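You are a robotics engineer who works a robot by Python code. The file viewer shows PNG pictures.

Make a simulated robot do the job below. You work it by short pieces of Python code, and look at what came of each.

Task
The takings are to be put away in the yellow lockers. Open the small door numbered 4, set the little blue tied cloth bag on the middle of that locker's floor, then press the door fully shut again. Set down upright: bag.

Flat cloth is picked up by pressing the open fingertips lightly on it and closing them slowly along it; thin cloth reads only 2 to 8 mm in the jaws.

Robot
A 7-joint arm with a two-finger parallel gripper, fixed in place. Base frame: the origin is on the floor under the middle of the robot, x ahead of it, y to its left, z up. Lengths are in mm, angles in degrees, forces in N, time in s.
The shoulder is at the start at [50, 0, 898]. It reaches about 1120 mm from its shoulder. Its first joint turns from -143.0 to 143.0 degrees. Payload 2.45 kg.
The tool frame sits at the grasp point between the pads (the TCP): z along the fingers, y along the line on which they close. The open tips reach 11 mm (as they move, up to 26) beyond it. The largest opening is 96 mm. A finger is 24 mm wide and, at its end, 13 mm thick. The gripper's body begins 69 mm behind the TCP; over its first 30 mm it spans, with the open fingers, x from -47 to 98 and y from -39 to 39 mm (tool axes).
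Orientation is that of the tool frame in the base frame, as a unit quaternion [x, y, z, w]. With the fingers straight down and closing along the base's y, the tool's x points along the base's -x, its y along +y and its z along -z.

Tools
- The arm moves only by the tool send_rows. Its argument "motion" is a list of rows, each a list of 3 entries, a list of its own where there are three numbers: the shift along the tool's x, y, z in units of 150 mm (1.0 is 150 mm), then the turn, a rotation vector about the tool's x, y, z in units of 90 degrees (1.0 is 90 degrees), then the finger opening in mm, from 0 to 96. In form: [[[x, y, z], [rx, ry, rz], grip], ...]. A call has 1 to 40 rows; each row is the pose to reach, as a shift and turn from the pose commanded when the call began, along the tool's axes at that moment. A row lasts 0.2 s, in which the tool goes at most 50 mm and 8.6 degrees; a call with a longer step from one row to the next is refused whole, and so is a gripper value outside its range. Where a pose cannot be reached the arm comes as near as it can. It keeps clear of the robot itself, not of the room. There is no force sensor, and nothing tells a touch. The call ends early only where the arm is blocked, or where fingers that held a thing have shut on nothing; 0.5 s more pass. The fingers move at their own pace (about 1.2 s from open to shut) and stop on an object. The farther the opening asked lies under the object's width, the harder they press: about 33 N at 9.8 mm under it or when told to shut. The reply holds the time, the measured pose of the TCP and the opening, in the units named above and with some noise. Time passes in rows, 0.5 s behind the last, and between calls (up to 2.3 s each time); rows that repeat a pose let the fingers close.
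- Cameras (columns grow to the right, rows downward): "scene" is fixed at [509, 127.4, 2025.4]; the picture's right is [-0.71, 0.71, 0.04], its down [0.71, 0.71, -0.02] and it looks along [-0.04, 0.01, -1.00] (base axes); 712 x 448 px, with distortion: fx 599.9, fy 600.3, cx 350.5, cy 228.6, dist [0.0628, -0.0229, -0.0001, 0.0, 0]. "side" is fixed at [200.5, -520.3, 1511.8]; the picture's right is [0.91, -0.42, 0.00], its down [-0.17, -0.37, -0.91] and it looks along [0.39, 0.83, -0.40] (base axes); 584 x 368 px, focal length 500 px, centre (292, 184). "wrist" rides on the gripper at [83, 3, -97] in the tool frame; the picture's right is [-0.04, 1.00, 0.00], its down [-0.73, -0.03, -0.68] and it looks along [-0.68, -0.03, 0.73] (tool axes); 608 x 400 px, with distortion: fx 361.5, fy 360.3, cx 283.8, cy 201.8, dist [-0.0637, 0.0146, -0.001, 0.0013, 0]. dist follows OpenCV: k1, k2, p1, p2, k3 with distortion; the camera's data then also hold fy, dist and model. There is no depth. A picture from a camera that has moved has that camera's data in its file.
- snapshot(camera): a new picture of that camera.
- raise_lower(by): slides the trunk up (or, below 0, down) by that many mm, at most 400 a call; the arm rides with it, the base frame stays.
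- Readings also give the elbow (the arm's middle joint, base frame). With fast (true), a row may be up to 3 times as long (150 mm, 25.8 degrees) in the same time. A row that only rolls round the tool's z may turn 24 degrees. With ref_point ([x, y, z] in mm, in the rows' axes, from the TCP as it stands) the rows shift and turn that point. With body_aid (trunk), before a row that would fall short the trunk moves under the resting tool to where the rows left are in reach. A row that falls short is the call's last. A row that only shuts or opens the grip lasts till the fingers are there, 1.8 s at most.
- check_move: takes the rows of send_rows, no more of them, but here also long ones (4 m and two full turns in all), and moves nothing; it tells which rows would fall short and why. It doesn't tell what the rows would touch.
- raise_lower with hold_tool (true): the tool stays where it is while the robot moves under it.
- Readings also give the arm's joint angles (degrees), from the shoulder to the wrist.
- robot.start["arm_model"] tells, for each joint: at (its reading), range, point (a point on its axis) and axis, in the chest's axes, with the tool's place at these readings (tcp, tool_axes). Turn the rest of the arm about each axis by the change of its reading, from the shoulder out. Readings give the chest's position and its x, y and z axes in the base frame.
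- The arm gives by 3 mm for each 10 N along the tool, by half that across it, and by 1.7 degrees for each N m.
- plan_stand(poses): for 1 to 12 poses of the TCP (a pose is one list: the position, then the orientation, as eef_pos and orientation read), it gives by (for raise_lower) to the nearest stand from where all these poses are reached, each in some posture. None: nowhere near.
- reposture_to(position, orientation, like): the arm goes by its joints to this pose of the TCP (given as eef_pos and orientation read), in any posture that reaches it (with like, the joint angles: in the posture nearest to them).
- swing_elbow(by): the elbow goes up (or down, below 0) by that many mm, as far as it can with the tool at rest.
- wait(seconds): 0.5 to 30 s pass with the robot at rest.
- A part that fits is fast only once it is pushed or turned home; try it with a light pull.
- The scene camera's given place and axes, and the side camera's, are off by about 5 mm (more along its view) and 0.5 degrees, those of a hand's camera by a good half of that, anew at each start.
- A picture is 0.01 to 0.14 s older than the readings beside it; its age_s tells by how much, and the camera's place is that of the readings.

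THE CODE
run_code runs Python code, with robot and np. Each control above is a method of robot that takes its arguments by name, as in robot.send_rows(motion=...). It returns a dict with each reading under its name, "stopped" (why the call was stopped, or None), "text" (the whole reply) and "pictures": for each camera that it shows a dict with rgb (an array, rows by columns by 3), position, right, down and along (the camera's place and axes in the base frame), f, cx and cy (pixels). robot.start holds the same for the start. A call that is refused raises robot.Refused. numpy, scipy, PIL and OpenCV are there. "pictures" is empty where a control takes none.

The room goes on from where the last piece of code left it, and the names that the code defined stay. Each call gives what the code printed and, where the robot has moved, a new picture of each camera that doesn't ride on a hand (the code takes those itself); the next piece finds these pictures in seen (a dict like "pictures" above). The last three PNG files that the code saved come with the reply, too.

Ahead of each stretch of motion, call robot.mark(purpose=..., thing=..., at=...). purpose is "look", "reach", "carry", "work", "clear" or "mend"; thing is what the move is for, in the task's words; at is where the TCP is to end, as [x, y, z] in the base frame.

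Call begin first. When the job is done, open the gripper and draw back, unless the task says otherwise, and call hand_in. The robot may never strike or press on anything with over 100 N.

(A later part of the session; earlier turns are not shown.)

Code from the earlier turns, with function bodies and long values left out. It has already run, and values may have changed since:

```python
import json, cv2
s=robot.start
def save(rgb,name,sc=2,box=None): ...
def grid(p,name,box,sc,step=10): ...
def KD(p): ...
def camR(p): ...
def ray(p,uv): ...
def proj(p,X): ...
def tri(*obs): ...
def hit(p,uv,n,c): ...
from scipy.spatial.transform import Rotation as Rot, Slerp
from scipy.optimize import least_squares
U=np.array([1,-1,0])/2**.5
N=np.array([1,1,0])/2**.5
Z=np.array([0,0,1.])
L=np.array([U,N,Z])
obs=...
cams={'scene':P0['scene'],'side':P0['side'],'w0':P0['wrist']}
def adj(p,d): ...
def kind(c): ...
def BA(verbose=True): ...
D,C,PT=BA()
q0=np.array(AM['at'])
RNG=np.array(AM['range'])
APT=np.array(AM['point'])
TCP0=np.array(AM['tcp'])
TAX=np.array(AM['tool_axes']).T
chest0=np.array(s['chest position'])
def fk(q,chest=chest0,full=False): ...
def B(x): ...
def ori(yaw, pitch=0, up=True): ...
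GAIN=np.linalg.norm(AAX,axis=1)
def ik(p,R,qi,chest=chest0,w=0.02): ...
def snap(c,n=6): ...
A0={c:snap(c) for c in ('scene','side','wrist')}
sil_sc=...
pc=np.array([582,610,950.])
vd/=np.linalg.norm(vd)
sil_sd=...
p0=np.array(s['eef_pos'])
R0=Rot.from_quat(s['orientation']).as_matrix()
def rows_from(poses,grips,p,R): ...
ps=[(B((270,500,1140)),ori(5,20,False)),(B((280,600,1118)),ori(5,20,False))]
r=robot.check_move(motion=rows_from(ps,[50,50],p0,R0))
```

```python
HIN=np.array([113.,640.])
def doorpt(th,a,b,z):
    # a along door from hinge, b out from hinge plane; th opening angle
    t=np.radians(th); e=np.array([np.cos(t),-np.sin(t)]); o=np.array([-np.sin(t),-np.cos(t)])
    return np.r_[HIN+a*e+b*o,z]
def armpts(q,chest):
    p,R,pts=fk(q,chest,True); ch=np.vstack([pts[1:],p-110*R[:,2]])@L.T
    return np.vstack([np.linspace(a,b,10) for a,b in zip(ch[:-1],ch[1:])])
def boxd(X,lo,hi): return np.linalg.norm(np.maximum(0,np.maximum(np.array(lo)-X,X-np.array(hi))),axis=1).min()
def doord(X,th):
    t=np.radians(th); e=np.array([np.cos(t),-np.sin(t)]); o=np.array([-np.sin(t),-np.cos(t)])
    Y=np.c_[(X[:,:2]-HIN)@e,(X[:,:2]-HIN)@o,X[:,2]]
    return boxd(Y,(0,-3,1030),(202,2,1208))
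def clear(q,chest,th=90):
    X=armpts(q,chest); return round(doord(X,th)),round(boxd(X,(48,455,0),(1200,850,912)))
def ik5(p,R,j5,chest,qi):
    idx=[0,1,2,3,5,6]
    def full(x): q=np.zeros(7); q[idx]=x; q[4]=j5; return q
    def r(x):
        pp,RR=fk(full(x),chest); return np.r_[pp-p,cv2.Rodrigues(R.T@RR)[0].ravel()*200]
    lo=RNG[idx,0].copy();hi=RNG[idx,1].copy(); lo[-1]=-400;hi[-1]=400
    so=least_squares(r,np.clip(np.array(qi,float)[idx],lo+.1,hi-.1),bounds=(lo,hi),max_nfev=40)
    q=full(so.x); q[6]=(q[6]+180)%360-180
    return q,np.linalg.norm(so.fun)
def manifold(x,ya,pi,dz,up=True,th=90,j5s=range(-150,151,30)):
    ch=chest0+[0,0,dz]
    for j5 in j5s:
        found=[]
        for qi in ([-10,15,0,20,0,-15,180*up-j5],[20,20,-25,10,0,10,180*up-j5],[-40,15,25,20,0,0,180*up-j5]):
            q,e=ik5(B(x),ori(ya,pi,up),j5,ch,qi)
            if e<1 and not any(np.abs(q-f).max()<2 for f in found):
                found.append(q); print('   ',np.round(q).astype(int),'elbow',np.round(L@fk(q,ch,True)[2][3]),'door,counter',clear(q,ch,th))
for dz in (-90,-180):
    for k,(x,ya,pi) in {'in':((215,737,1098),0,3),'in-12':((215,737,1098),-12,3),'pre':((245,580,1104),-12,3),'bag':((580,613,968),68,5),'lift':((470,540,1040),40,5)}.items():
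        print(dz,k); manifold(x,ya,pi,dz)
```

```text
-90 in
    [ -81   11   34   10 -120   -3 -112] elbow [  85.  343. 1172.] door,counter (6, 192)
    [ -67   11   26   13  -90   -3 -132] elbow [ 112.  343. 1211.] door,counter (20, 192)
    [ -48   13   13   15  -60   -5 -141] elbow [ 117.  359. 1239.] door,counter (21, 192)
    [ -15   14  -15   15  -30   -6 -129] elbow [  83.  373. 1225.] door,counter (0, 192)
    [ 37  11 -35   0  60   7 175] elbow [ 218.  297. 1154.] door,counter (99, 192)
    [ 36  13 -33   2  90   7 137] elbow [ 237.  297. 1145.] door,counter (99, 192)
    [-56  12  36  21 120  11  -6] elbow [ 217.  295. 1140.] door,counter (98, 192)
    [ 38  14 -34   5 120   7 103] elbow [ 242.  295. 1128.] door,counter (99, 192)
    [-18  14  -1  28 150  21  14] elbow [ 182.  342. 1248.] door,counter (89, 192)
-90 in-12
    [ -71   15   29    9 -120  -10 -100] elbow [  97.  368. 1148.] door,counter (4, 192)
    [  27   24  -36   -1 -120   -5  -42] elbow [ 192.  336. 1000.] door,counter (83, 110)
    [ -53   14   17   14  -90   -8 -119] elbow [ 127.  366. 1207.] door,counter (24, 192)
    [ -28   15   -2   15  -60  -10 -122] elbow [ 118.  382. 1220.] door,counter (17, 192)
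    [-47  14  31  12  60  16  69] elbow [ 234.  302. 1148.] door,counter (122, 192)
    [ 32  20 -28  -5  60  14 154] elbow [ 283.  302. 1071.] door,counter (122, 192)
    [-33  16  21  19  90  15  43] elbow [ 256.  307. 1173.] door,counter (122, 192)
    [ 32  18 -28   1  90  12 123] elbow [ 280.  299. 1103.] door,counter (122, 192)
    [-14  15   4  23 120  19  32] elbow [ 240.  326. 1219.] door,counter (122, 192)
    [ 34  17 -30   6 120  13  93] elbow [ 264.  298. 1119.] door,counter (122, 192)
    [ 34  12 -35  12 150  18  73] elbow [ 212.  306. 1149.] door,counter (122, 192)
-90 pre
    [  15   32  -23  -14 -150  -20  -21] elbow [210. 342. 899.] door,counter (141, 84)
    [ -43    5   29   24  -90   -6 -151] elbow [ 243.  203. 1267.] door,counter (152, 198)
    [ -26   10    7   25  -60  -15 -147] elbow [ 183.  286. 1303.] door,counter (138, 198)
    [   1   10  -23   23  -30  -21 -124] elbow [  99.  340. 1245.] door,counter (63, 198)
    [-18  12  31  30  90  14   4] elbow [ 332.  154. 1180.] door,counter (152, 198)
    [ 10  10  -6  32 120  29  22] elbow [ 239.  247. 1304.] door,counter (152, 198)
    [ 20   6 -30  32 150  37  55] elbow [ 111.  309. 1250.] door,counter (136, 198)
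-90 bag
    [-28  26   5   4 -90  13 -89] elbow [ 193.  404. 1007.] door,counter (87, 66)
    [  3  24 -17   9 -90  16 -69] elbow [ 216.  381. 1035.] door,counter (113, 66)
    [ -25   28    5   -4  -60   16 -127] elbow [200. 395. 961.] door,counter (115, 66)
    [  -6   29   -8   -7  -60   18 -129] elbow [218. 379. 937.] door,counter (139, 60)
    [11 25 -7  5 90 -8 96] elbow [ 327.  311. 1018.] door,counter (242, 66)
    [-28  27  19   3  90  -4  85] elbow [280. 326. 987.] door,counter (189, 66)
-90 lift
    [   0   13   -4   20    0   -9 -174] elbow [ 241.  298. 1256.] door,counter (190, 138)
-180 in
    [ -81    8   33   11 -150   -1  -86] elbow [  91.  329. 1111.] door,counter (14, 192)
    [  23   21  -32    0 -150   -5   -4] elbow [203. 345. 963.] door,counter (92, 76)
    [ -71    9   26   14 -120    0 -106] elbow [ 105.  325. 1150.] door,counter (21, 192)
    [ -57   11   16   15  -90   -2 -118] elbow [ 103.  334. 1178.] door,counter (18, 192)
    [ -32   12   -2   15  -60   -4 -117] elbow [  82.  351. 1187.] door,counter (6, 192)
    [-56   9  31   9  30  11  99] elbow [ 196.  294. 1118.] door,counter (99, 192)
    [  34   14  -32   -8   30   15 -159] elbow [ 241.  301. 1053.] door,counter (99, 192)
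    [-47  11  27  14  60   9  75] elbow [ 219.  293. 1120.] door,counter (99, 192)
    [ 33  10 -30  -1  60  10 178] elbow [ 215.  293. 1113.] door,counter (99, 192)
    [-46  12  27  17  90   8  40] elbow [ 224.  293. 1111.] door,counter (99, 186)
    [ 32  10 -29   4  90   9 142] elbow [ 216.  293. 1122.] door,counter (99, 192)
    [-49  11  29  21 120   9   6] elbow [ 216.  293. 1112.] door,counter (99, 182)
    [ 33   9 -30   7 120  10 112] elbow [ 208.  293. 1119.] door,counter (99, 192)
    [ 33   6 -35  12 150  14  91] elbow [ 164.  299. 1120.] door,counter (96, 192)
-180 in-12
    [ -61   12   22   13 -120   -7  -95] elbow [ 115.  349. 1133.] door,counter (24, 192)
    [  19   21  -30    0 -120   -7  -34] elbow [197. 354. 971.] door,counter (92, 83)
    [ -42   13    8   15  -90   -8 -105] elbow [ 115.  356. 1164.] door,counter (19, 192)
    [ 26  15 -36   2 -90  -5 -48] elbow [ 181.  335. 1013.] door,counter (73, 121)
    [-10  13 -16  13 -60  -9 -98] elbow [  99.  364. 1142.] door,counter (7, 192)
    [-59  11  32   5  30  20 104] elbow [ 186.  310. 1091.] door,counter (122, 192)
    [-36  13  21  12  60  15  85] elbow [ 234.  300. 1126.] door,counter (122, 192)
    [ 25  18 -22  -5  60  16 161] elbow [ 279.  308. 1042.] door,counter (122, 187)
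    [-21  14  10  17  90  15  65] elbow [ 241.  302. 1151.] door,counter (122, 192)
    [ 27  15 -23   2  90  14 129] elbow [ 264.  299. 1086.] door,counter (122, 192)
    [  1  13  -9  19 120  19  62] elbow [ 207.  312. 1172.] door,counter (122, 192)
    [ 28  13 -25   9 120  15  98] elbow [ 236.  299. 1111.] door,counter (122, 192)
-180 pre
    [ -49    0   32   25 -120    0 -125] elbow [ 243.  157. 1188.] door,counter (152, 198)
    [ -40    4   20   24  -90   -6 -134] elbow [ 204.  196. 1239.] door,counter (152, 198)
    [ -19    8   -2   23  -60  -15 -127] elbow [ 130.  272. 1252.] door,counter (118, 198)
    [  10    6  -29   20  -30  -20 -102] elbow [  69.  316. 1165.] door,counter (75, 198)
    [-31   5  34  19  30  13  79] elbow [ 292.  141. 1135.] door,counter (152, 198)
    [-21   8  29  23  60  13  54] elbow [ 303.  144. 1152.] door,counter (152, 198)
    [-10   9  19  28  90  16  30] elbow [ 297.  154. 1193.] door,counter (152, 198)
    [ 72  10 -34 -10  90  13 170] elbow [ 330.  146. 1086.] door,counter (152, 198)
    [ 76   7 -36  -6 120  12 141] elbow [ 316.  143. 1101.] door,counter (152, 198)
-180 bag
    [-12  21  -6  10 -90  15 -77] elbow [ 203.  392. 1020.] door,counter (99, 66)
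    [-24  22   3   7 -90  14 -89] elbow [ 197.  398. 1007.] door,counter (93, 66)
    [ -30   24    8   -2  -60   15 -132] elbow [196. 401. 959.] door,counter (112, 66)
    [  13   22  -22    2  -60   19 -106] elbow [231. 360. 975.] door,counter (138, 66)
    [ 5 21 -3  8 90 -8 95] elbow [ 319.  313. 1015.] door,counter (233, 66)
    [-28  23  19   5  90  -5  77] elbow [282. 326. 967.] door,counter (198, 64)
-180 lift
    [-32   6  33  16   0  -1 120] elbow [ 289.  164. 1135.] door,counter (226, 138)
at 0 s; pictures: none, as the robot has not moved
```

```python
def jac(q,ch):
    p,R=fk(q,ch); J=np.zeros((6,7))
    for i in range(7):
        d=q.copy(); d[i]+=.01; pp,RR=fk(d,ch); J[:3,i]=(pp-p)/.01; dR=RR@R.T; J[3:,i]=np.array([dR[2,1]-dR[1,2],dR[0,2]-dR[2,0],dR[1,0]-dR[0,1]])/2*200/.01
    return p,R,J
def track(q,poses,ch,W=None):
    W=np.ones(7) if W is None else W; q=np.array(q,float); out=[]
    for pt,Rt in poses:
        for it in range(25):
            p,R,J=jac(q,ch); e=np.r_[pt-p,Rot.from_matrix(Rt@R.T).as_rotvec()*200]
            if np.linalg.norm(e)<.2: break
            e=e*min(1,15/np.linalg.norm(e)); act=np.ones(7)
            for k in range(3):
                Jw=J/W*act; dq=(Jw.T@np.linalg.solve(Jw@Jw.T+.02*np.eye(6),e))/W
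                bad=((q+dq<RNG[:,0])|(q+dq>RNG[:,1]))&(act>0)
                if not bad.any(): break
                act[bad]=0
            q=np.clip(q+dq,RNG[:,0],RNG[:,1])
        p,R=fk(q,ch); out.append((q.copy(),np.linalg.norm(np.r_[pt-p,Rot.from_matrix(Rt@R.T).as_rotvec()*200])))
    return out
ch=chest0+[0,0,-140]
for pi in (0,15):
  print('pitch',pi,'pre'); manifold((285,500,1118+pi*1.7),-5,pi,-140,th=0,j5s=range(0,151,30))
  print('open'); manifold(doorpt(95,167.5,35,1118),50,pi,-140,th=95,j5s=range(0,151,30))
```

```text
pitch 0 pre
    [ 110   -5  -34  -16   90   -2 -154] elbow [ 263.   91. 1234.] door,counter (248, 216)
    [ 24   5 -12  34 120  33  32] elbow [ 193.  202. 1303.] door,counter (248, 216)
open
    [-75   6  28  28  30 -33 119] elbow [ 112.  301. 1209.] door,counter (101, 223)
    [-53   7   2  31  60 -24 146] elbow [  18.  270. 1307.] door,counter (119, 223)
    [-37   0 -25  31  90  -9 148] elbow [-137.  176. 1279.] door,counter (119, 223)
pitch 15 pre
    [-23   1  31  20   0  14 115] elbow [ 274.   68. 1235.] door,counter (244, 267)
    [-11   4  24  22  30  13  92] elbow [ 278.   72. 1256.] door,counter (244, 267)
    [ 1  5 18 26 60 14 66] elbow [ 275.   79. 1277.] door,counter (244, 267)
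    [16  5  2 29 90 20 50] elbow [ 222.  119. 1326.] door,counter (244, 267)
    [-13   4  32  33 120   4 -17] elbow [ 305.   64. 1198.] door,counter (244, 267)
    [ 35  -1 -23  30 120  33  69] elbow [ 101.  231. 1293.] door,counter (244, 267)
    [-16   3  31  34 150   5 -41] elbow [ 290.   65. 1221.] door,counter (244, 267)
    [105  -1 -34  -8 150  14 136] elbow [ 284.   65. 1218.] door,counter (244, 267)
open
    [ -45    0  -35   23    0   17 -104] elbow [-199.  141. 1208.] door,counter (116, 248)
    [-61   5  15  29  60 -25 127] elbow [  90.  263. 1291.] door,counter (116, 248)
    [-39   1 -13  31  90 -10 133] elbow [ -59.  181. 1334.] door,counter (116, 248)
    [-35  -2 -26  33 120  -2 117] elbow [-145.  146. 1282.] door,counter (116, 248)
    [-39  -2 -32  35 150   1  97] elbow [-179.  139. 1239.] door,counter (116, 248)
at 0 s; pictures: none, as the robot has not moved
```

```python
def lin(keys,n=8):
    out=[]
    for a,b in zip(keys[:-1],keys[1:]):
        for t in np.linspace(0,1,n+1)[1:]:
            out.append(np.array(a,float)*(1-t)+np.array(b,float)*t)
    return out
def topose(ks,up=True): return [(B(k[:3]),ori(k[3],k[4],up)) for k in ks]
def show(q,ks,ch,ev=4,W=None,up=True,th=90):
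    o=track(q,topose(ks,up),ch,W)
    for i in list(range(0,len(ks),ev))+[len(ks)-1]:
        print('  ',np.round(ks[i]).astype(int),np.round(o[i][0]).astype(int),round(o[i][1],1),np.round(L@fk(o[i][0],ch,True)[2][3]),clear(o[i][0],ch,th))
    print('   max err',max(e for _,e in o)); return o[-1][0]
pi=15
ks=[np.array([280,510,1142,0,pi])]+lin([[280,510,1142,0,pi],[280,602,1118,0,pi]],4)+[np.r_[doorpt(t,167.5,37,1118),t*.55,pi] for t in np.arange(5,101,5)]
for W in (None,GAIN):
    for qi in ([1,5,18,26,60,14,66],[16,5,2,29,90,20,50],[-23,1,31,20,0,14,115]):
        print('W',W); show(ik(*topose(ks[:1])[0],np.array(qi,float),ch)[0],ks,ch,W=W)
```

```text
W None
   [ 280  510 1142    0   15] [-7  5 23 26 57  9 64] 0.0 [ 285.   80. 1255.] (168, 264)
   [ 280  602 1118    0   15] [-18   8  21  22  62   9  67] 0.0 [ 282.  173. 1232.] (164, 234)
   [ 258  548 1118   11   15] [-30   4  34  24  41  -1  70] 0.0 [ 291.  126. 1185.] (118, 235)
   [ 218  504 1118   22   15] [-36   2  36  27  28 -10  86] 0.0 [ 280.  128. 1189.] (70, 240)
   [ 165  476 1118   33   15] [-50   1  36  29  26 -20  94] 0.0 [ 249.  181. 1191.] (51, 244)
   [ 106  469 1118   44   15] [-69   2  35  28  31 -29 102] 0.0 [ 184.  251. 1192.] (91, 243)
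   [  47  481 1118   55   15] [-86   4  34  24  38 -32 106] 0.0 [ 102.  297. 1188.] (111, 253)
   [  47  481 1118   55   15] [-86   4  34  24  38 -32 106] 0.0 [ 102.  297. 1188.] (111, 253)
   max err 0.16845263885518189
W None
   [ 280  510 1142    0   15] [ 15   4   0  31 102  19  42] 0.0 [ 201.  134. 1333.] (168, 264)
   [ 280  602 1118    0   15] [  5   7  -2  28 113  18  44] 0.2 [ 211.  212. 1296.] (164, 234)
   [ 258  548 1118   11   15] [  5   3 -10  35 136  21  36] 0.0 [ 111.  212. 1328.] (118, 235)
   [ 218  504 1118   22   15] [  4  -4 -32  37 143  25  80] 0.1 [ -69.  242. 1243.] (70, 240)
   [ 165  476 1118   33   15] [-11  -7 -36  37 136  18  98] 3.4 [-144.  192. 1221.] (49, 247)
   [ 106  469 1118   44   15] [-29  -5 -33  36 135   7 104] 0.0 [-170.  143. 1239.] (91, 243)
   [  47  481 1118   55   15] [-39  -1 -28  33 137  -5 108] 0.0 [-160.  154. 1264.] (152, 253)
   [  47  481 1118   55   15] [-39  -1 -28  33 137  -5 108] 0.0 [-160.  154. 1264.] (152, 253)
   max err 3.7624538763406745
W None
   [ 280  510 1142    0   15] [-24   1  28  21   1  11 119] 0.0 [ 266.   79. 1249.] (168, 264)
   [ 280  602 1118    0   15] [-36   4  29  16   4  11 117] 0.1 [ 259.  171. 1223.] (164, 234)
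   [ 258  548 1118   11   15] [-27   3  22  23   8   3 126] 0.0 [ 243.  139. 1274.] (118, 235)
   [ 218  504 1118   22   15] [-24   2  15  27  20  -5 132] 0.0 [ 197.  141. 1318.] (70, 240)
   [ 165  476 1118   33   15] [-31   2   9  30  38 -11 134] 0.0 [ 140.  167. 1339.] (51, 244)
   [ 106  469 1118   44   15] [-43   3   6  31  58 -17 134] 0.0 [  83.  208. 1337.] (91, 243)
   [  47  481 1118   55   15] [-57   6   6  29  76 -23 131] 0.0 [  32.  257. 1313.] (152, 253)
   [  47  481 1118   55   15] [-57   6   6  29  76 -23 131] 0.0 [  32.  257. 1313.] (152, 253)
   max err 0.14312638292759092
W [1. 3. 2. 4. 1. 3. 1.]
   [ 280  510 1142    0   15] [-7  5 23 26 57  9 64] 0.0 [ 285.   80. 1255.] (168, 264)
   [ 280  602 1118    0   15] [-18   8  21  23  65   9  64] 0.0 [ 283.  172. 1232.] (164, 234)
   [ 258  548 1118   11   15] [-30   4  35  24  41  -1  68] 0.0 [ 291.  126. 1180.] (118, 235)
   [ 218  504 1118   22   15] [-36   2  36  27  28 -10  85] 0.0 [ 280.  128. 1189.] (70, 240)
   [ 165  476 1118   33   15] [-49   1  34  29  27 -20  97] 0.0 [ 247.  180. 1203.] (51, 244)
   [ 106  469 1118   44   15] [-66   3  32  29  35 -28 107] 0.0 [ 181.  249. 1212.] (91, 243)
   [  47  481 1118   55   15] [-81   5  30  25  46 -32 112] 0.0 [  99.  297. 1212.] (112, 253)
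   [  47  481 1118   55   15] [-81   5  30  25  46 -32 112] 0.0 [  99.  297. 1212.] (112, 253)
   max err 0.16408454002416822
W [1. 3. 2. 4. 1. 3. 1.]
   [ 280  510 1142    0   15] [ 15   4   0  31 102  19  42] 0.0 [ 201.  134. 1333.] (168, 264)
   [ 280  602 1118    0   15] [  5   7  -2  28 113  18  44] 0.0 [ 211.  213. 1296.] (164, 234)
   [ 258  548 1118   11   15] [  3   4  -7  35 138  21  30] 0.1 [ 125.  205. 1331.] (118, 235)
   [ 218  504 1118   22   15] [  3  -4 -31  37 143  25  76] 0.0 [ -64.  240. 1253.] (70, 240)
   [ 165  476 1118   33   15] [-11  -6 -35  37 137  18  95] 4.5 [-141.  190. 1229.] (49, 247)
   [ 106  469 1118   44   15] [-29  -5 -33  36 137   7 103] 0.0 [-171.  143. 1239.] (91, 243)
   [  47  481 1118   55   15] [-40  -1 -30  33 145  -4 103] 0.1 [-170.  151. 1251.] (152, 253)
   [  47  481 1118   55   15] [-40  -1 -30  33 145  -4 103] 0.1 [-170.  151. 1251.] (152, 253)
   max err 4.517385401626132
W [1. 3. 2. 4. 1. 3. 1.]
   [ 280  510 1142    0   15] [-24   1  28  21   1  11 119] 0.0 [ 266.   79. 1249.] (168, 264)
   [ 280  602 1118    0   15] [-36   4  29  16   5  11 116] 0.2 [ 260.  171. 1223.] (164, 234)
   [ 258  548 1118   11   15] [-27   3  22  23   5   3 130] 0.1 [ 239.  141. 1278.] (118, 235)
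   [ 218  504 1118   22   15] [-24   2  13  27  19  -4 135] 0.0 [ 190.  143. 1322.] (70, 240)
   [ 165  476 1118   33   15] [-30   2   7  30  38 -11 137] 0.0 [ 129.  167. 1344.] (51, 244)
   [ 106  469 1118   44   15] [-40   3   2  31  60 -15 136] 0.0 [  60.  199. 1346.] (91, 243)
   [  47  481 1118   55   15] [-51   5  -1  30  83 -19 132] 0.0 [  -1.  236. 1327.] (152, 253)
   [  47  481 1118   55   15] [-51   5  -1  30  83 -19 132] 0.0 [  -1.  236. 1327.] (152, 253)
   max err 0.15771054409884364
at 0 s; pictures: none, as the robot has not moved
```

```python
pre=np.array([280,510,1142,0,15.])
qpre,e=ik(*topose([pre])[0],np.array([-15,3,24,23,25,12,98.]),ch); print(qpre,e)
for t in np.linspace(0,1,11):
    q=q0*(1-t)+qpre*t; p,R,pts=fk(q,ch,True); print(round(t,1),L@p,100*L@R[:,2],'cam',L@(p+R@[95,0,-110]),'wrist',L@pts[5])
def P7(k): return [float(v) for v in list(B(k[:3]))+list(Rot.from_matrix(ori(k[3],k[4])).as_quat())]
for ya in (60,66,70,74):
    print(ya,robot.plan_stand(poses=[P7([584,615,965,ya,5]),P7(pre),P7([215,740,1095,-8,5]),P7(np.r_[doorpt(70,167.5,37,1118),38,15])])['text'])
```

```text
[-15.1   3.1  25.2  22.5  25.5   9.9  97.7] 0.0017326409538918146
0.0 [ -96.2  392.7 1115.2] [  -0.   -0. -100.] cam [-163.4  325.5 1225.2] wrist [ -96.2  392.7 1326.8]
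0.1 [ -79.8  419.8 1108.3] [-14.8   6.7 -98.7] cam [-139.5  355.8 1224.4] wrist [ -48.6  405.5 1317.1]
0.2 [ -60.3  445.8 1105.4] [-27.7  15.8 -94.8] cam [-112.2  384.1 1226.3] wrist [  -1.7  412.3 1305.9]
0.3 [ -36.5  470.3 1106.1] [-37.9  26.9 -88.5] cam [ -80.4  410.2 1230.9] wrist [  43.8  413.4 1293.5]
0.4 [  -7.4  492.7 1110.1] [-44.6  39.4 -80.4] cam [ -43.3  433.  1237.7] wrist [  87.   409.3 1280.1]
0.5 [  27.7  511.7 1116.4] [-47.2  52.5 -70.8] cam [  -0.2  451.3 1245.6] wrist [ 127.6  400.5 1266.2]
0.6 [  69.1  526.  1124. ] [-45.4  65.5 -60.5] cam [  48.7  463.7 1253.7] wrist [ 165.   387.5 1252. ]
0.7 [ 116.4  534.2 1131.5] [-39.1  77.1 -50.2] cam [ 102.9  468.7 1260.6] wrist [ 199.2  371.  1237.7]
0.8 [ 168.4  534.9 1137.8] [-29.   86.7 -40.5] cam [ 160.8  465.  1265. ] wrist [ 229.7  351.5 1223.6]
0.9 [ 223.7  527.1 1141.7] [-15.6  93.4 -32.2] cam [ 220.7  451.7 1265.9] wrist [ 256.7  329.5 1210. ]
1.0 [ 280.  510. 1142.] [ -0.   96.6 -25.9] cam [ 280.   428.3 1262.2] wrist [ 280.   305.6 1196.8]
60 by: -100.0
66 by: -100.0
70 by: -100.0
74 by: -100.0
at 0 s; pictures: scene, side
```

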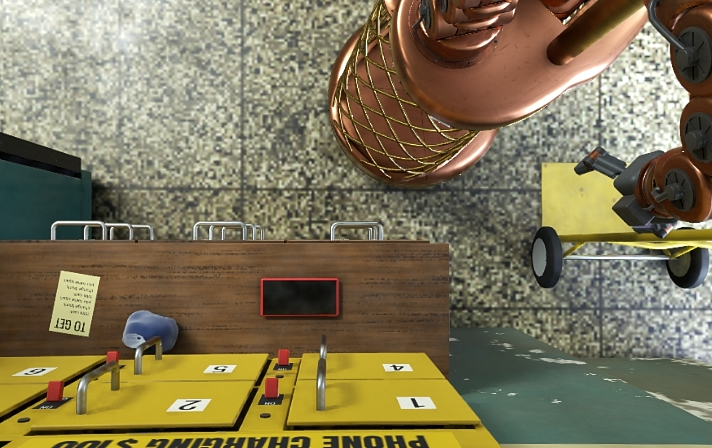

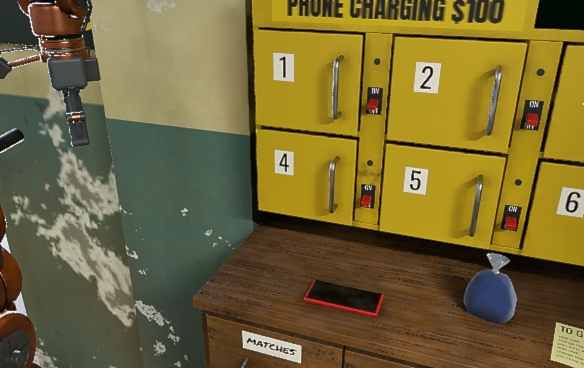

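```python
def rep(r):
    global last
    last=r; R=Rot.from_quat(r['orientation']).as_matrix(); z=L@R[:,2]; y=L@R[:,1]
    print('t',r['time_s'],'stopped',r['stopped'],'tcp',L@np.array(r['eef_pos']),'yaw %.1f pitch %.1f roll %.1f'%(np.degrees(np.arctan2(z[0],z[1])),-np.degrees(np.arcsin(z[2])),np.degrees(np.arcsin(y[2]))),'gap',r['finger_gap'],'q',r['joint angles'],'elbow',L@np.array(r['elbow']),'chest',r['chest position'])
def at(x): return [round(float(v),1) for v in B(x[:3])]
robot.mark(purpose='reach',thing='handle of the small door numbered 4',at=at([280,602,1118]))
rep(robot.raise_lower(by=-140))
pp=P7(pre)
r=robot.reposture_to(position=pp[:3],orientation=pp[3:],like=[float(v) for v in qpre]); rep(r); print(r['text'])
W1=snap('wrist'); grid(W1,'a.png',(0,0,608,400),3,20)
```

```text
t 2.3 stopped None tcp [ -95.7  392.6 1116. ] yaw 44.9 pitch 89.9 roll -0.0 gap 96.2 q [-57.2, 1.8, -3.9, 15.6, 8.3, 37.3, 61.1] elbow [ -34.7  170.8 1352.5] chest [0.7, 0.1, 844.3]
t 5.6 stopped None tcp [ 280.4  511.2 1142.5] yaw 0.1 pitch 15.1 roll -0.1 gap 96.2 q [-10.0, -2.5, 22.7, 29.1, 28.2, 5.4, 102.2] elbow [ 227.8   46.2 1255.4] chest [0.7, -0.0, 844.3]
time_s: 5.6
eef_pos: [559.8, 163.2, 1142.5]
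orientation: [0.734, 0.303, 0.562, -0.233]
finger_gap: 96.2
joint angles: [-10.0, -2.5, 22.7, 29.1, 28.2, 5.4, 102.2]
elbow: [193.8, -128.4, 1255.4]
trunk travel left (down, up): [-418.0, 222.0]
chest position: [0.7, -0.0, 844.3]
chest axes: [[1.0, 0.0, 0.0], [0.0, 1.0, -0.0001], [0.0, 0.0001, 1.0]]
at 6 s; pictures: scene, side, a.png
```

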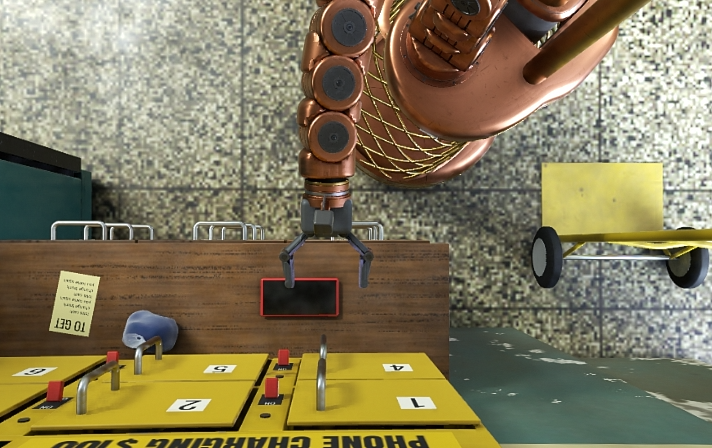

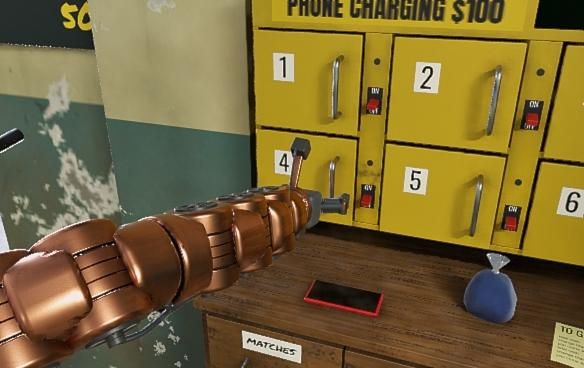

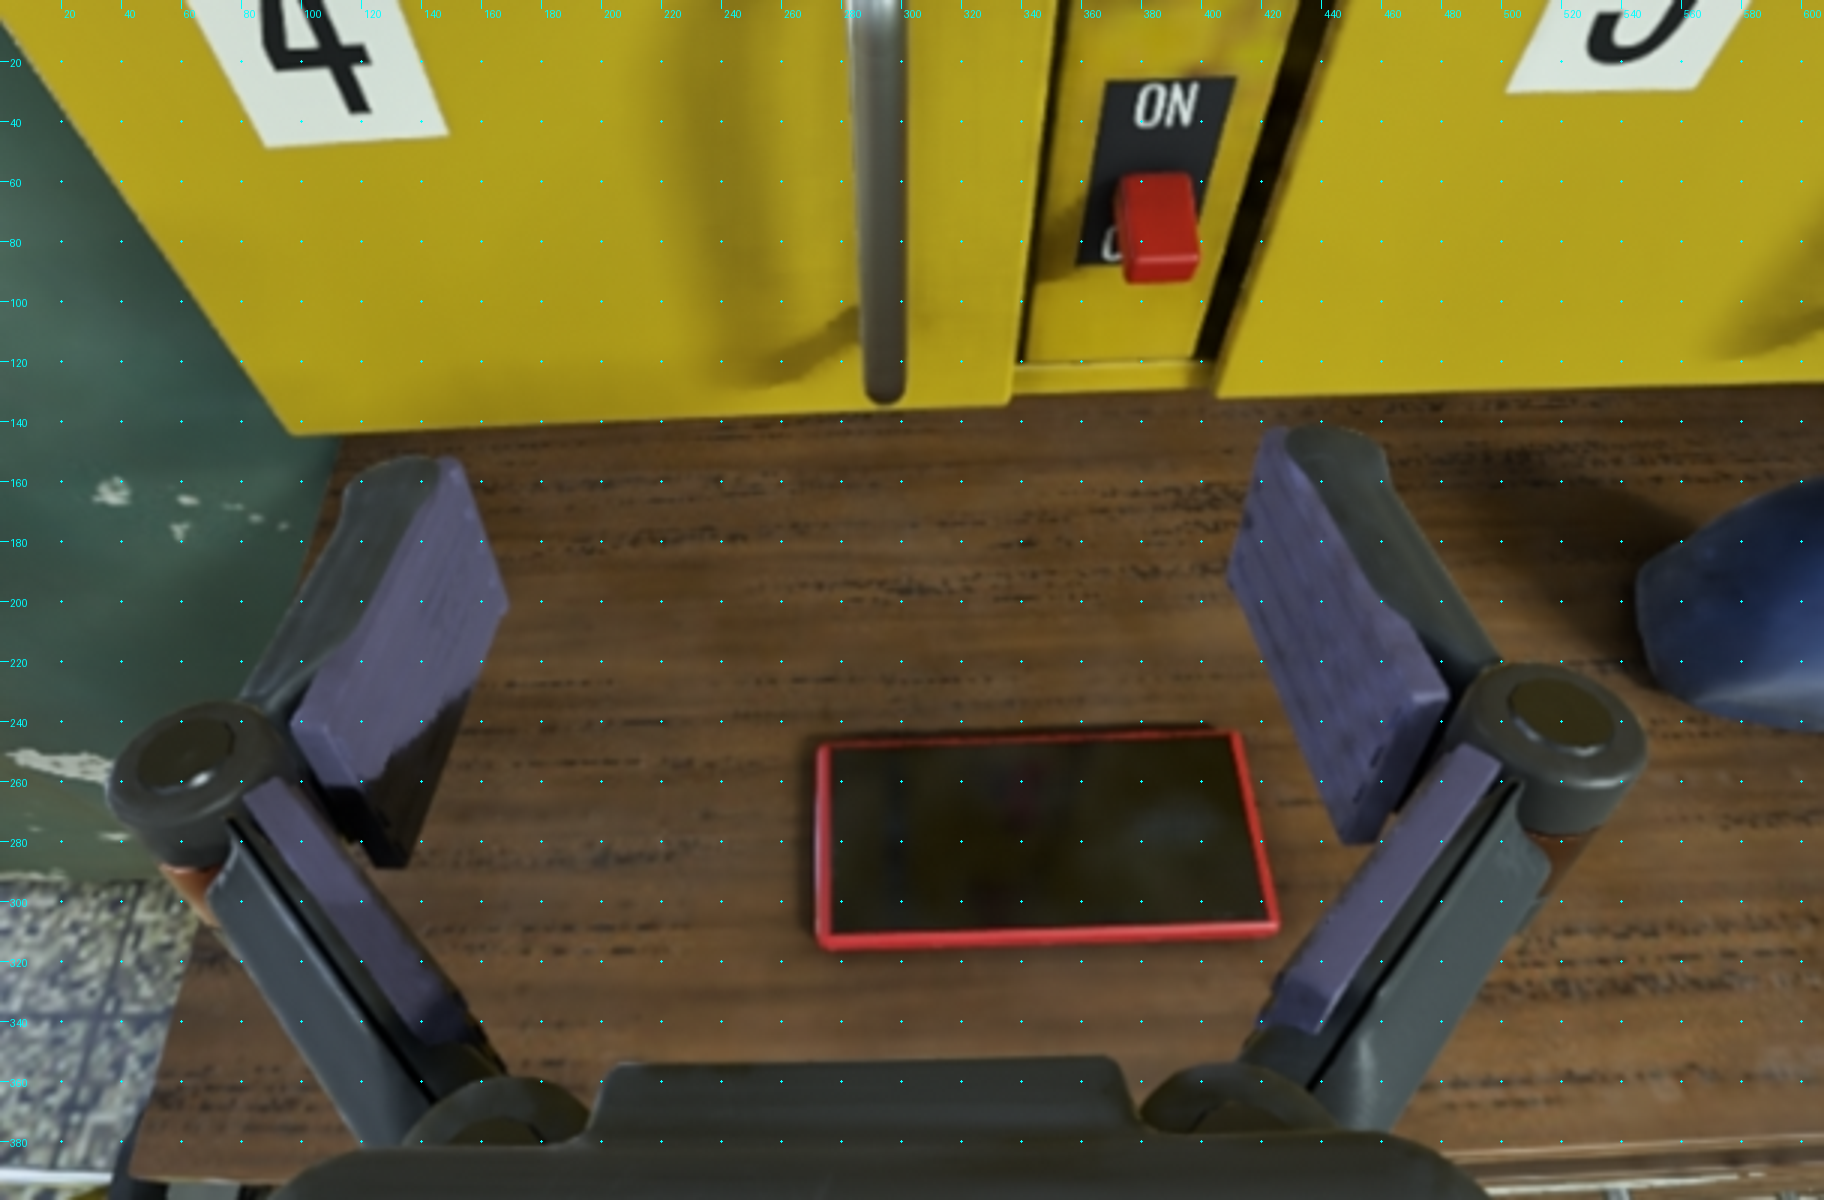

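```python
LOG=[s,last]
p,R,pts=fk(np.array(last['joint angles']),np.array(last['chest position']),True); print(L@p,L@R[:,2]*100,L@pts[3])
cams['w1']=W1
for k,uv in {'d4_bl':(96.5,144.5),'d4_br':(335.8,134),'l4_bl':(88,48.8),'l4_br':(149.2,44),'l5_bl':(501,30.3),'l5_br':(565,28.8),'ph_bl':(276.3,249),'ph_br':(409.3,244.8),'ph_fl':(276.8,310.3),'ph_fr':(420.7,305.7)}.items(): obs[k]['w1']=uv
obs['d5_bl']={'scene':(268.3,353.3),'w1':(404.8,132)}
D,C,PT=BA(False)
for k in ['d4_bl','d4_br','d4_tl','d4_tr','d5_bl','l4_bl','l5_br','h1_up','h4_lo','ph_fl','ph_br','ctr','neck']: print(k,PT[k],{c:np.round(proj(C[c],B(PT[k]))[0]-obs[k][c],1).tolist() for c in obs[k]})
hu=[]
for uv in [(292.5,20),(293.6,100)]: x=L@hit(C['w1'],uv,N,605); hu.append(x[0]); print('handle',x)
print('dia',L@hit(C['w1'],(301.6,60),N,605)-L@hit(C['w1'],(284.6,60),N,605))
for uv in [(219.5,325),(215.8,350)]: print('handle w0',L@hit(C['w0'],uv,U,np.mean(hu)))
for uv in [(370,119.5),(370,129.5),(341,119.8)]: print('bottom plate',L@hit(C['w1'],uv,N,PT['dot4'][1]))
```

```text
[ 168.8  418.6 1181.6] [  0.   96.6 -25.9] [ 215.3   -3.2 1305.3]
cost 29.39951434842665 yaw,off 44.87592907002047 643.8141456542215
[[-5.78, 1.11, -7.04, -0.58, -0.06, 0.03], [0.92, 0.83, -4.36, -0.41, 0.08, -0.02], [0.47, -0.36, -0.5, -0.02, -0.04, 0.06]]
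d4_bl [ 116.7  643.7 1023.2] {'scene': [-0.3, -0.3], 'side': [0.7, -0.4], 'w0': [-0.4, 0.0], 'w1': [-0.5, -0.0]}
d4_br [ 320.7  643.5 1023.5] {'scene': [0.3, -0.1], 'side': [-0.1, 0.1], 'w1': [0.3, 0.4]}
d4_tl [ 116.8  643.7 1204.1] {'scene': [0.6, -0.4], 'side': [0.4, -0.3]}
d4_tr [ 320.8  643.3 1204.2] {'scene': [-0.1, -0.3], 'side': [-0.3, 0.2]}
d5_bl [ 377.5  644.  1023.1] {'scene': [-0.0, -0.0], 'w1': [-0.0, -0.0]}
l4_bl [ 155.6  643.3 1114.3] {'scene': [-0.3, -0.0], 'side': [0.2, 0.2], 'w0': [0.2, -0.4], 'w1': [-0.2, -0.4]}
l5_br [ 456.5  642.7 1114.5] {'scene': [0.3, 0.3], 'side': [0.1, -0.3], 'w1': [-0.1, 0.2]}
h1_up [ 286.   643.3 1354.7] {'side': [0.2, -0.1], 'scene': [0.1, -0.1]}
h4_lo [ 286.   643.4 1061.7] {'side': [-0.1, -0.5], 'w0': [-0.5, -0.4]}
ph_fl [265.3 530.8 912.2] {'scene': [-0.3, 0.0], 'side': [-0.7, 0.0], 'w0': [-0.1, -0.6], 'w1': [0.2, -0.2]}
ph_br [399.  592.8 912.1] {'scene': [0.3, -0.3], 'side': [0.4, -0.1], 'w0': [0.4, 1.1], 'w1': [-0.0, 0.3]}
ctr [ 50.  462.7 901.3] {'scene': [0.3, 0.1], 'side': [-0.7, 1.5], 'w0': [0.1, 1.1]}
neck [597.  619.4 994.7] {'side': [-0.4, 0.1], 'scene': [-0.4, 0.0]}
handle [ 286.6  605.  1147.9]
handle [ 286.1  605.  1097. ]
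dia [ 9.1  0.  -0.5]
handle w0 [ 286.3  610.8 1079. ]
handle w0 [ 286.3  610.2 1119.1]
bottom plate [ 348.1  650.  1032.7]
bottom plate [ 349.9  650.  1020.9]
bottom plate [ 324.5  650.  1033.5]
at 6 s; pictures: none, as the robot has not moved
```

```python
def rx(a): c,s_=np.cos(a),np.sin(a); return np.array([[1,0,0],[0,c,-s_],[0,s_,c]])
def ry(a): c,s_=np.cos(a),np.sin(a); return np.array([[c,0,s_],[0,1,0],[-s_,0,c]])
def rz(a): c,s_=np.cos(a),np.sin(a); return np.array([[c,-s_,0],[s_,c,0],[0,0,1]])
def chain(q,m):
    a=np.radians(q); p=np.array([50,0,-84.9]); R=rz(-a[0]); pts=[]
    for (l0,d,n,f) in ((m[0],m[1],3,ry(a[1])),(m[2],m[3],2,rx(a[2])),(m[4],m[5],4,ry(a[3]))):
        for i in range(n):
            p=p+R[:,2]*(l0 if i==0 else d); pts.append(p); R=R@f
    R=R@rz(a[4]); f=ry(a[5])
    for i in range(3):
        p=p+R[:,2]*(m[6] if i==0 else m[7]); pts.append(p); R=R@f
    R=R@rz(a[6]); p=p+R[:,2]*m[8]
    return p,R,np.array(pts)
m0=np.array([120,100,80,80,80,80,100,70,180.])
def resm(m):
    p,R,pts=chain(q0,m); r=list(p-TCP0)+list(pts[:3].mean(0)-APT[1])+list(pts[3:5].mean(0)-APT[2])+list(pts[5:9].mean(0)-APT[3])+list(pts[9:].mean(0)-APT[5])
    r=list(np.array(r)*np.r_[np.ones(3),np.ones(12)*WP])
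    for l in LOG: r+=list(chain(np.array(l['joint angles']),m)[0]+l['chest position']-l['eef_pos'])
    return np.r_[r,(m-m0)*.01]
for WP in (1,0):
    so=least_squares(resm,m0); print(so.x,so.fun)
    p,R,pts=chain(q0,so.x); print(pts); print(np.round(R.T@TAX,3).tolist())
print(APT)
Sc=adj(seen['scene'],D[0]); Sd=adj(seen['side'],D[1])
pl=np.array(last['eef_pos']); Rl=Rot.from_quat(last['orientation']).as_matrix()
print(proj(Sc,[pl-Rl[:,2]*d+Rl[:,0]*40 for d in (152,180,212,280,350)]))
```

```text
[  79.3  134.3  243.7 -464.4  319.    87.6   30.4  125.8  163.8] [  8.7  19.7   4.3  -0.6  -0.6 -10.7  13.6 -15.3  -3.3 -23.3 -54.8 -41.3 -35.3 -60.2  34.3   6.8  17.5   4.4  14.7   2.7  12.3  -0.4   0.3   1.6  -5.4   2.4
   0.1  -0.7   0.6  -0.2]
[[ 50.    0.   -5.6]
 [ 52.2   3.5 128.7]
 [ 56.6  10.4 262.7]
 [ 68.7  29.1 505.4]
 [ 71.5 -23.   43.9]
 [ 51.9  23.9 358.9]
 [ 59.4  56.1 440. ]
 [ 79.2 105.3 509.6]
 [109.9 167.8 562.8]
 [123.6 192.5 574.1]
 [182.2 298.7 540.6]
 [219.  365.4 440.6]]
[[1.0, -0.0, -0.0], [0.0, 1.0, -0.0], [0.0, 0.0, 1.0]]
[125.8  68.1  42.5  52.   72.4  69.7 124.1  77.4 196.3] [ 1.   1.  -0.  -0.  -0.  -0.  -0.  -0.  -0.  -0.  -0.  -0.  -0.  -0.   0.  -1.  -1.1  0.   0.  -0.   0.   0.1 -0.3 -0.4 -0.3 -0.1 -0.1  0.2  0.1  0.2]
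[[ 50.    0.   40.9]
 [ 51.1   1.8 108.9]
 [ 53.4   5.3 176.9]
 [ 55.5   8.5 219.2]
 [ 55.1  14.4 270.8]
 [ 50.7  25.  342.3]
 [ 56.7  50.7 406.9]
 [ 72.5  89.8 462.4]
 [ 96.9 139.6 504.7]
 [152.6 240.4 550.9]
 [188.6 305.7 530.3]
 [211.3 346.7 468.8]]
[[1.0, -0.0, -0.0], [0.0, 1.0, -0.0], [0.0, 0.0, 1.0]]
[[ 50.   -0.2 -84.9]
 [ 53.5   5.2 139.3]
 [ 56.5  18.3 278. ]
 [ 98.4 143.1 509.1]
 [129.6 199.7 535. ]
 [210.2 345.7 484.1]
 [210.2 345.7 424.1]]
[[326.1 180.8]
 [326.1 160.1]
 [326.1 136. ]
 [326.   82.9]
 [325.9  25.4]]
at 6 s; pictures: none, as the robot has not moved
```

```python
def resm(m):
    p,R,pts=chain(q0,m); r=list(p-TCP0)+list(pts[2]-APT[1])+list(pts[4]-APT[2])+list(pts[8]-APT[3])+list(pts[11]-APT[5])
    for l in LOG:
        p,R,pts=chain(np.array(l['joint angles']),m)
        r+=list((p+l['chest position']-l['eef_pos'])*.3)+list((pts[8]+l['chest position']-l['elbow'])*.3)
    return np.r_[r,(m-m0)*.001]
so=least_squares(resm,m0); print(so.x,so.fun); MM=so.x
def fk(q,chest=chest0,full=False):
    p,R,pts=chain(np.array(q,float),MM)
    return (p+chest,R,pts[[0,2,4,8,9,11,11]]+chest) if full else (p+chest,R)
def armpts(q,chest):
    p,R,pts=chain(np.array(q,float),MM); c=(np.vstack([pts,p-110*R[:,2]])+chest)@L.T
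    return np.vstack([np.linspace(a,b,5) for a,b in zip(c[:-1],c[1:])])
ch=np.array(last['chest position'])
HIN=np.array([117.5,645.5])
for k,(x,ya,pi) in {'in':((220,742,1090),0,3),'in-10':((220,742,1090),-10,3),'pre':((245,580,1098),-10,3),'bag':((593,618,958),72,5),'bag80':((593,618,958),80,5),'prebag':((500,585,965),72,5),'lift':((470,540,1040),40,5)}.items():
    print(k); manifold(x,ya,pi,-138.4,j5s=range(0,151,30))
```

```text
[ 86.5  68.9  69.   70.3  69.8  69.7 131.7  69.6 211.7] [-0.1  0.2 -0.1 -0.1  0.1 -0.  -0.1  0.2 -0.1 -0.1  0.2 -0.1 -0.   0.2  0.1 -0.6 -0.6 -0.  -1.1 -0.1 -0.2  0.1 -0.3  0.5  0.   0.8  0.3 -0.  -0.  -0.  -0.
 -0.  -0.   0.  -0.   0. ]
in
    [-55   4  36  22 150   3 -40] elbow [ 243.  264. 1143.] door,counter (99, 184)
    [ -9   7 -16  26 150  16  51] elbow [  98.  325. 1211.] door,counter (66, 184)
in-10
    [-52   6  34  20  60   6  54] elbow [ 256.  268. 1149.] door,counter (119, 184)
    [-39   8  24  22  90   8  39] elbow [ 246.  277. 1182.] door,counter (119, 184)
    [-17   9   1  24 120  15  44] elbow [ 191.  307. 1219.] door,counter (119, 184)
    [  8   6 -27  23 150  22  69] elbow [ 108.  338. 1177.] door,counter (79, 184)
pre
    [-18   1  35  29  60   5  45] elbow [ 293.  106. 1158.] door,counter (144, 192)
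    [-10   2  21  31  90  11  34] elbow [ 262.  127. 1214.] door,counter (144, 192)
    [  3   2  -7  32 120  24  48] elbow [ 157.  204. 1254.] door,counter (144, 192)
    [ 10   0 -30  32 150  33  71] elbow [  78.  269. 1188.] door,counter (144, 192)
bag
    [-49  15  30  16  30 -18 121] elbow [ 255.  356. 1081.] door,counter (157, 56)
    [-14  16  -1  20  60 -17 139] elbow [ 238.  391. 1116.] door,counter (128, 56)
    [ 10  16 -22  18  90 -14 136] elbow [ 212.  396. 1092.] door,counter (104, 56)
bag80
    [-29  17  10  18  60 -20 126] elbow [ 237.  407. 1100.] door,counter (120, 56)
    [ -2  17 -14  17  90 -18 127] elbow [ 218.  417. 1093.] door,counter (99, 56)
    [ 30  18 -34   9 120 -19 109] elbow [ 229.  386. 1049.] door,counter (123, 56)
prebag
    [-42  10  26  25  30 -26 126] elbow [ 236.  318. 1121.] door,counter (106, 63)
    [-23  12   0  26  60 -20 146] elbow [ 173.  369. 1152.] door,counter (77, 63)
    [ -4  12 -23  24  90 -14 149] elbow [ 113.  387. 1119.] door,counter (37, 63)
lift
    [   9    3  -36   31    0  -16 -110] elbow [  89.  312. 1128.] door,counter (130, 137)
at 6 s; pictures: none, as the robot has not moved
```

```python
from scipy.interpolate import PchipInterpolator, CubicSpline
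cmd=np.array(pre,float); cg=96.
def spline(keys,v=35,w=6.5,minrows=2):
    K=np.array(keys,float); d=np.maximum(np.linalg.norm(np.diff(K[:,:3],axis=0),axis=1)/v,np.linalg.norm(np.diff(K[:,3:5],axis=0),axis=1)/w)
    t=np.r_[0,np.cumsum(np.maximum(d,1e-3))]; f=PchipInterpolator(t,K)
    n=max(minrows,int(np.ceil(t[-1]+1.5)))
    sp=np.minimum(1,np.minimum(np.arange(1,n+1),np.arange(n,0,-1))/2.5); tt=np.cumsum(sp)/sp.sum()*t[-1]
    return list(f(tt))
def mk(ks):
    p,R=topose([cmd])[0]; return rows_from(topose(ks),[float(np.clip(k[5],0,96)) for k in ks],p,R)
def chk(ks): print(robot.check_move(motion=mk(ks))['text'])
def go(ks):
    global cmd,cg
    r=robot.send_rows(motion=mk(ks)); rep(r); LOG.append({k:v for k,v in r.items() if k!='pictures'})
    cmd=np.array(ks[-1][:5],float); cg=float(ks[-1][5]); print('  off',L@np.array(r['eef_pos'])-cmd[:3])
    if r['stopped']: print(r['text'])
    return r
def here(): return np.r_[cmd,cg]
HZ=1112
def arc(th,ya,g=0):
    h=doorpt(th,168.8,35.3,HZ); a=np.radians(ya); return np.r_[h-4*np.array([np.sin(a),np.cos(a),0]),ya,15,g]
k_app=spline([here(),[286,570,1121,0,15,46],arc(0,0,40)],v=24)
k_arc=[arc(t,t*.56) for t in np.linspace(0,89,16)[1:]]
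e=k_arc[-1]
k_round=spline([e,[48,448,1122,49,17,28],[62,392,1124,42,22,28],[150,378,1110,42,22,50],[300,470,1040,55,14,96],[480,575,975,72,7,96]],v=42)
print(len(k_app),len(k_arc),len(k_round))
show(np.array(last['joint angles']),k_app+k_arc+k_round,ch,ev=2,W=GAIN**.5)
chk(k_app[1::2]+k_arc[1::2]+[e]+k_round)
```

```text
6 15 16
   [ 281  518 1139    0   15   86] [-11  -2  23  29  28   5 101] 0.2 [ 231.   55. 1252.] (164, 258)
   [ 286  557 1125    0   15   51] [-17  -1  24  28  28   4 100] 0.1 [ 246.   93. 1242.] (165, 241)
   [ 286  597 1114    0   15   40] [-23   1  24  27  28   3 100] 0.0 [ 255.  132. 1233.] (166, 230)
   [ 282  589 1112    3   15    0] [-23   0  24  28  29   1 100] 0.1 [ 246.  124. 1235.] (152, 228)
   [ 267  556 1112   10   15    0] [-20  -2  23  31  31  -3 103] 0.2 [ 220.   96. 1244.] (125, 228)
   [ 246  527 1112   17   15    0] [-21  -4  21  33  36  -7 106] 0.0 [ 187.   77. 1254.] (96, 230)
   [ 219  503 1112   23   15    0] [-27  -6  18  35  45 -11 109] 0.0 [ 150.   68. 1266.] (68, 234)
   [ 188  485 1112   30   15    0] [-41  -7  15  36  58 -17 110] 0.0 [ 122.   71. 1274.] (52, 237)
   [ 154  474 1112   37   15    0] [-58  -7  15  36  68 -24 111] 0.0 [ 106.   92. 1276.] (60, 238)
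   [ 118  470 1112   43   15    0] [-75  -6  15  34  76 -30 114] 0.0 [  81.  128. 1280.] (87, 237)
   [  82  474 1112   50   15    0] [-87  -4  14  32  82 -34 117] 0.0 [  40.  167. 1282.] (121, 239)
   [  48  443 1122   49   17   28] [-97  -5  14  31  88 -36 116] 0.0 [  34.  151. 1291.] (162, 268)
   [  86  384 1122   42   22   32] [-95 -11  15  34  91 -36 109] 0.0 [ 114.   87. 1285.] (167, 292)
   [ 171  381 1104   42   22   57] [-60 -12  17  37  82 -27 102] 0.0 [ 133.   21. 1269.] (139, 276)
   [ 237  421 1072   48   18   83] [-46  -7  -4  37  86 -13 123] 4.3 [  13.   78. 1285.] (98, 223)
   [ 301  471 1039   55   14   96] [-37  -2  -4  36  68 -15 146] 0.0 [  30.  181. 1262.] (81, 160)
   [ 369  511 1013   61   11   96] [-30   3  -4  33  63 -17 151] 0.0 [  72.  259. 1233.] (66, 122)
   [438 551 988  68   8  96] [-25   8  -3  30  64 -19 149] 0.0 [ 118.  326. 1195.] (54, 93)
   [480 575 975  72   7  96] [-23  11  -3  27  66 -19 145] 0.0 [ 148.  361. 1169.] (60, 76)
   [480 575 975  72   7  96] [-23  11  -3  27  66 -19 145] 0.0 [ 148.  361. 1169.] (60, 76)
   max err 4.298177782631352
would fall short: row 18, 19, 20, 21 (row 18: joint 4 at its end (1 is at the shoulder); short by 19.0 mm and 1.0 degrees; another posture of the arm reaches the last pose; with body_aid the robot looks for a place from which the rows are in reach)
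at 6 s; pictures: scene, side
```

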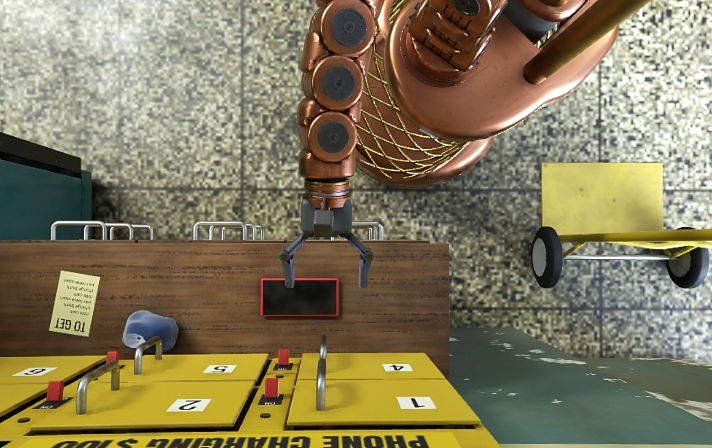

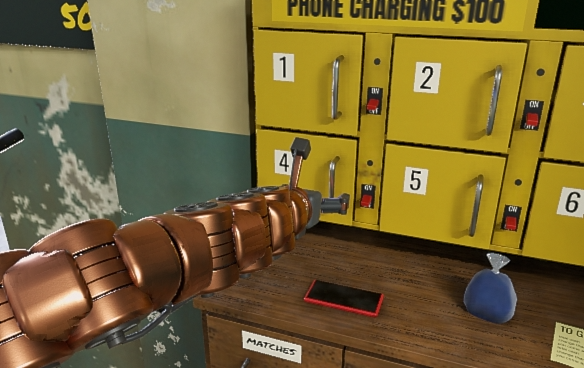

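```python
HZ=1120
def arc(th,ya,g=0):
    h=doorpt(th,168.8,35.3,HZ); a=np.radians(ya); return np.r_[h-4*np.array([np.sin(a),np.cos(a),0]),ya,22,g]
k_app=spline([here(),[286,560,1129,0,20,46],arc(0,0,40)],v=20)
k_arc=[arc(t,t*.56) for t in np.linspace(0,89,16)[1:]]
t=robot.check_move(motion=mk(k_app+k_arc))['text']; print(t)
if t.startswith('every'):
    robot.mark(purpose='reach',thing='handle of the small door numbered 4',at=at(arc(0,0)))
    go(k_app+[arc(0,0,0)])
    W2=snap('wrist',3); grid(W2,'a.png',(0,0,608,400),2,20)
```

```text
every row is in reach
t 8.6 stopped None tcp [ 284.   605.1 1119.1] yaw -0.3 pitch 21.9 roll -0.0 gap 9.1 q [-20.3, 2.1, 14.7, 24.7, 34.5, 7.0, 109.0] elbow [ 219.1  159.5 1273.7] chest [0.6, 0.1, 844.3]
  off [-2.3 -1.1 -0.9]
at 9 s; pictures: scene, side, a.png
```

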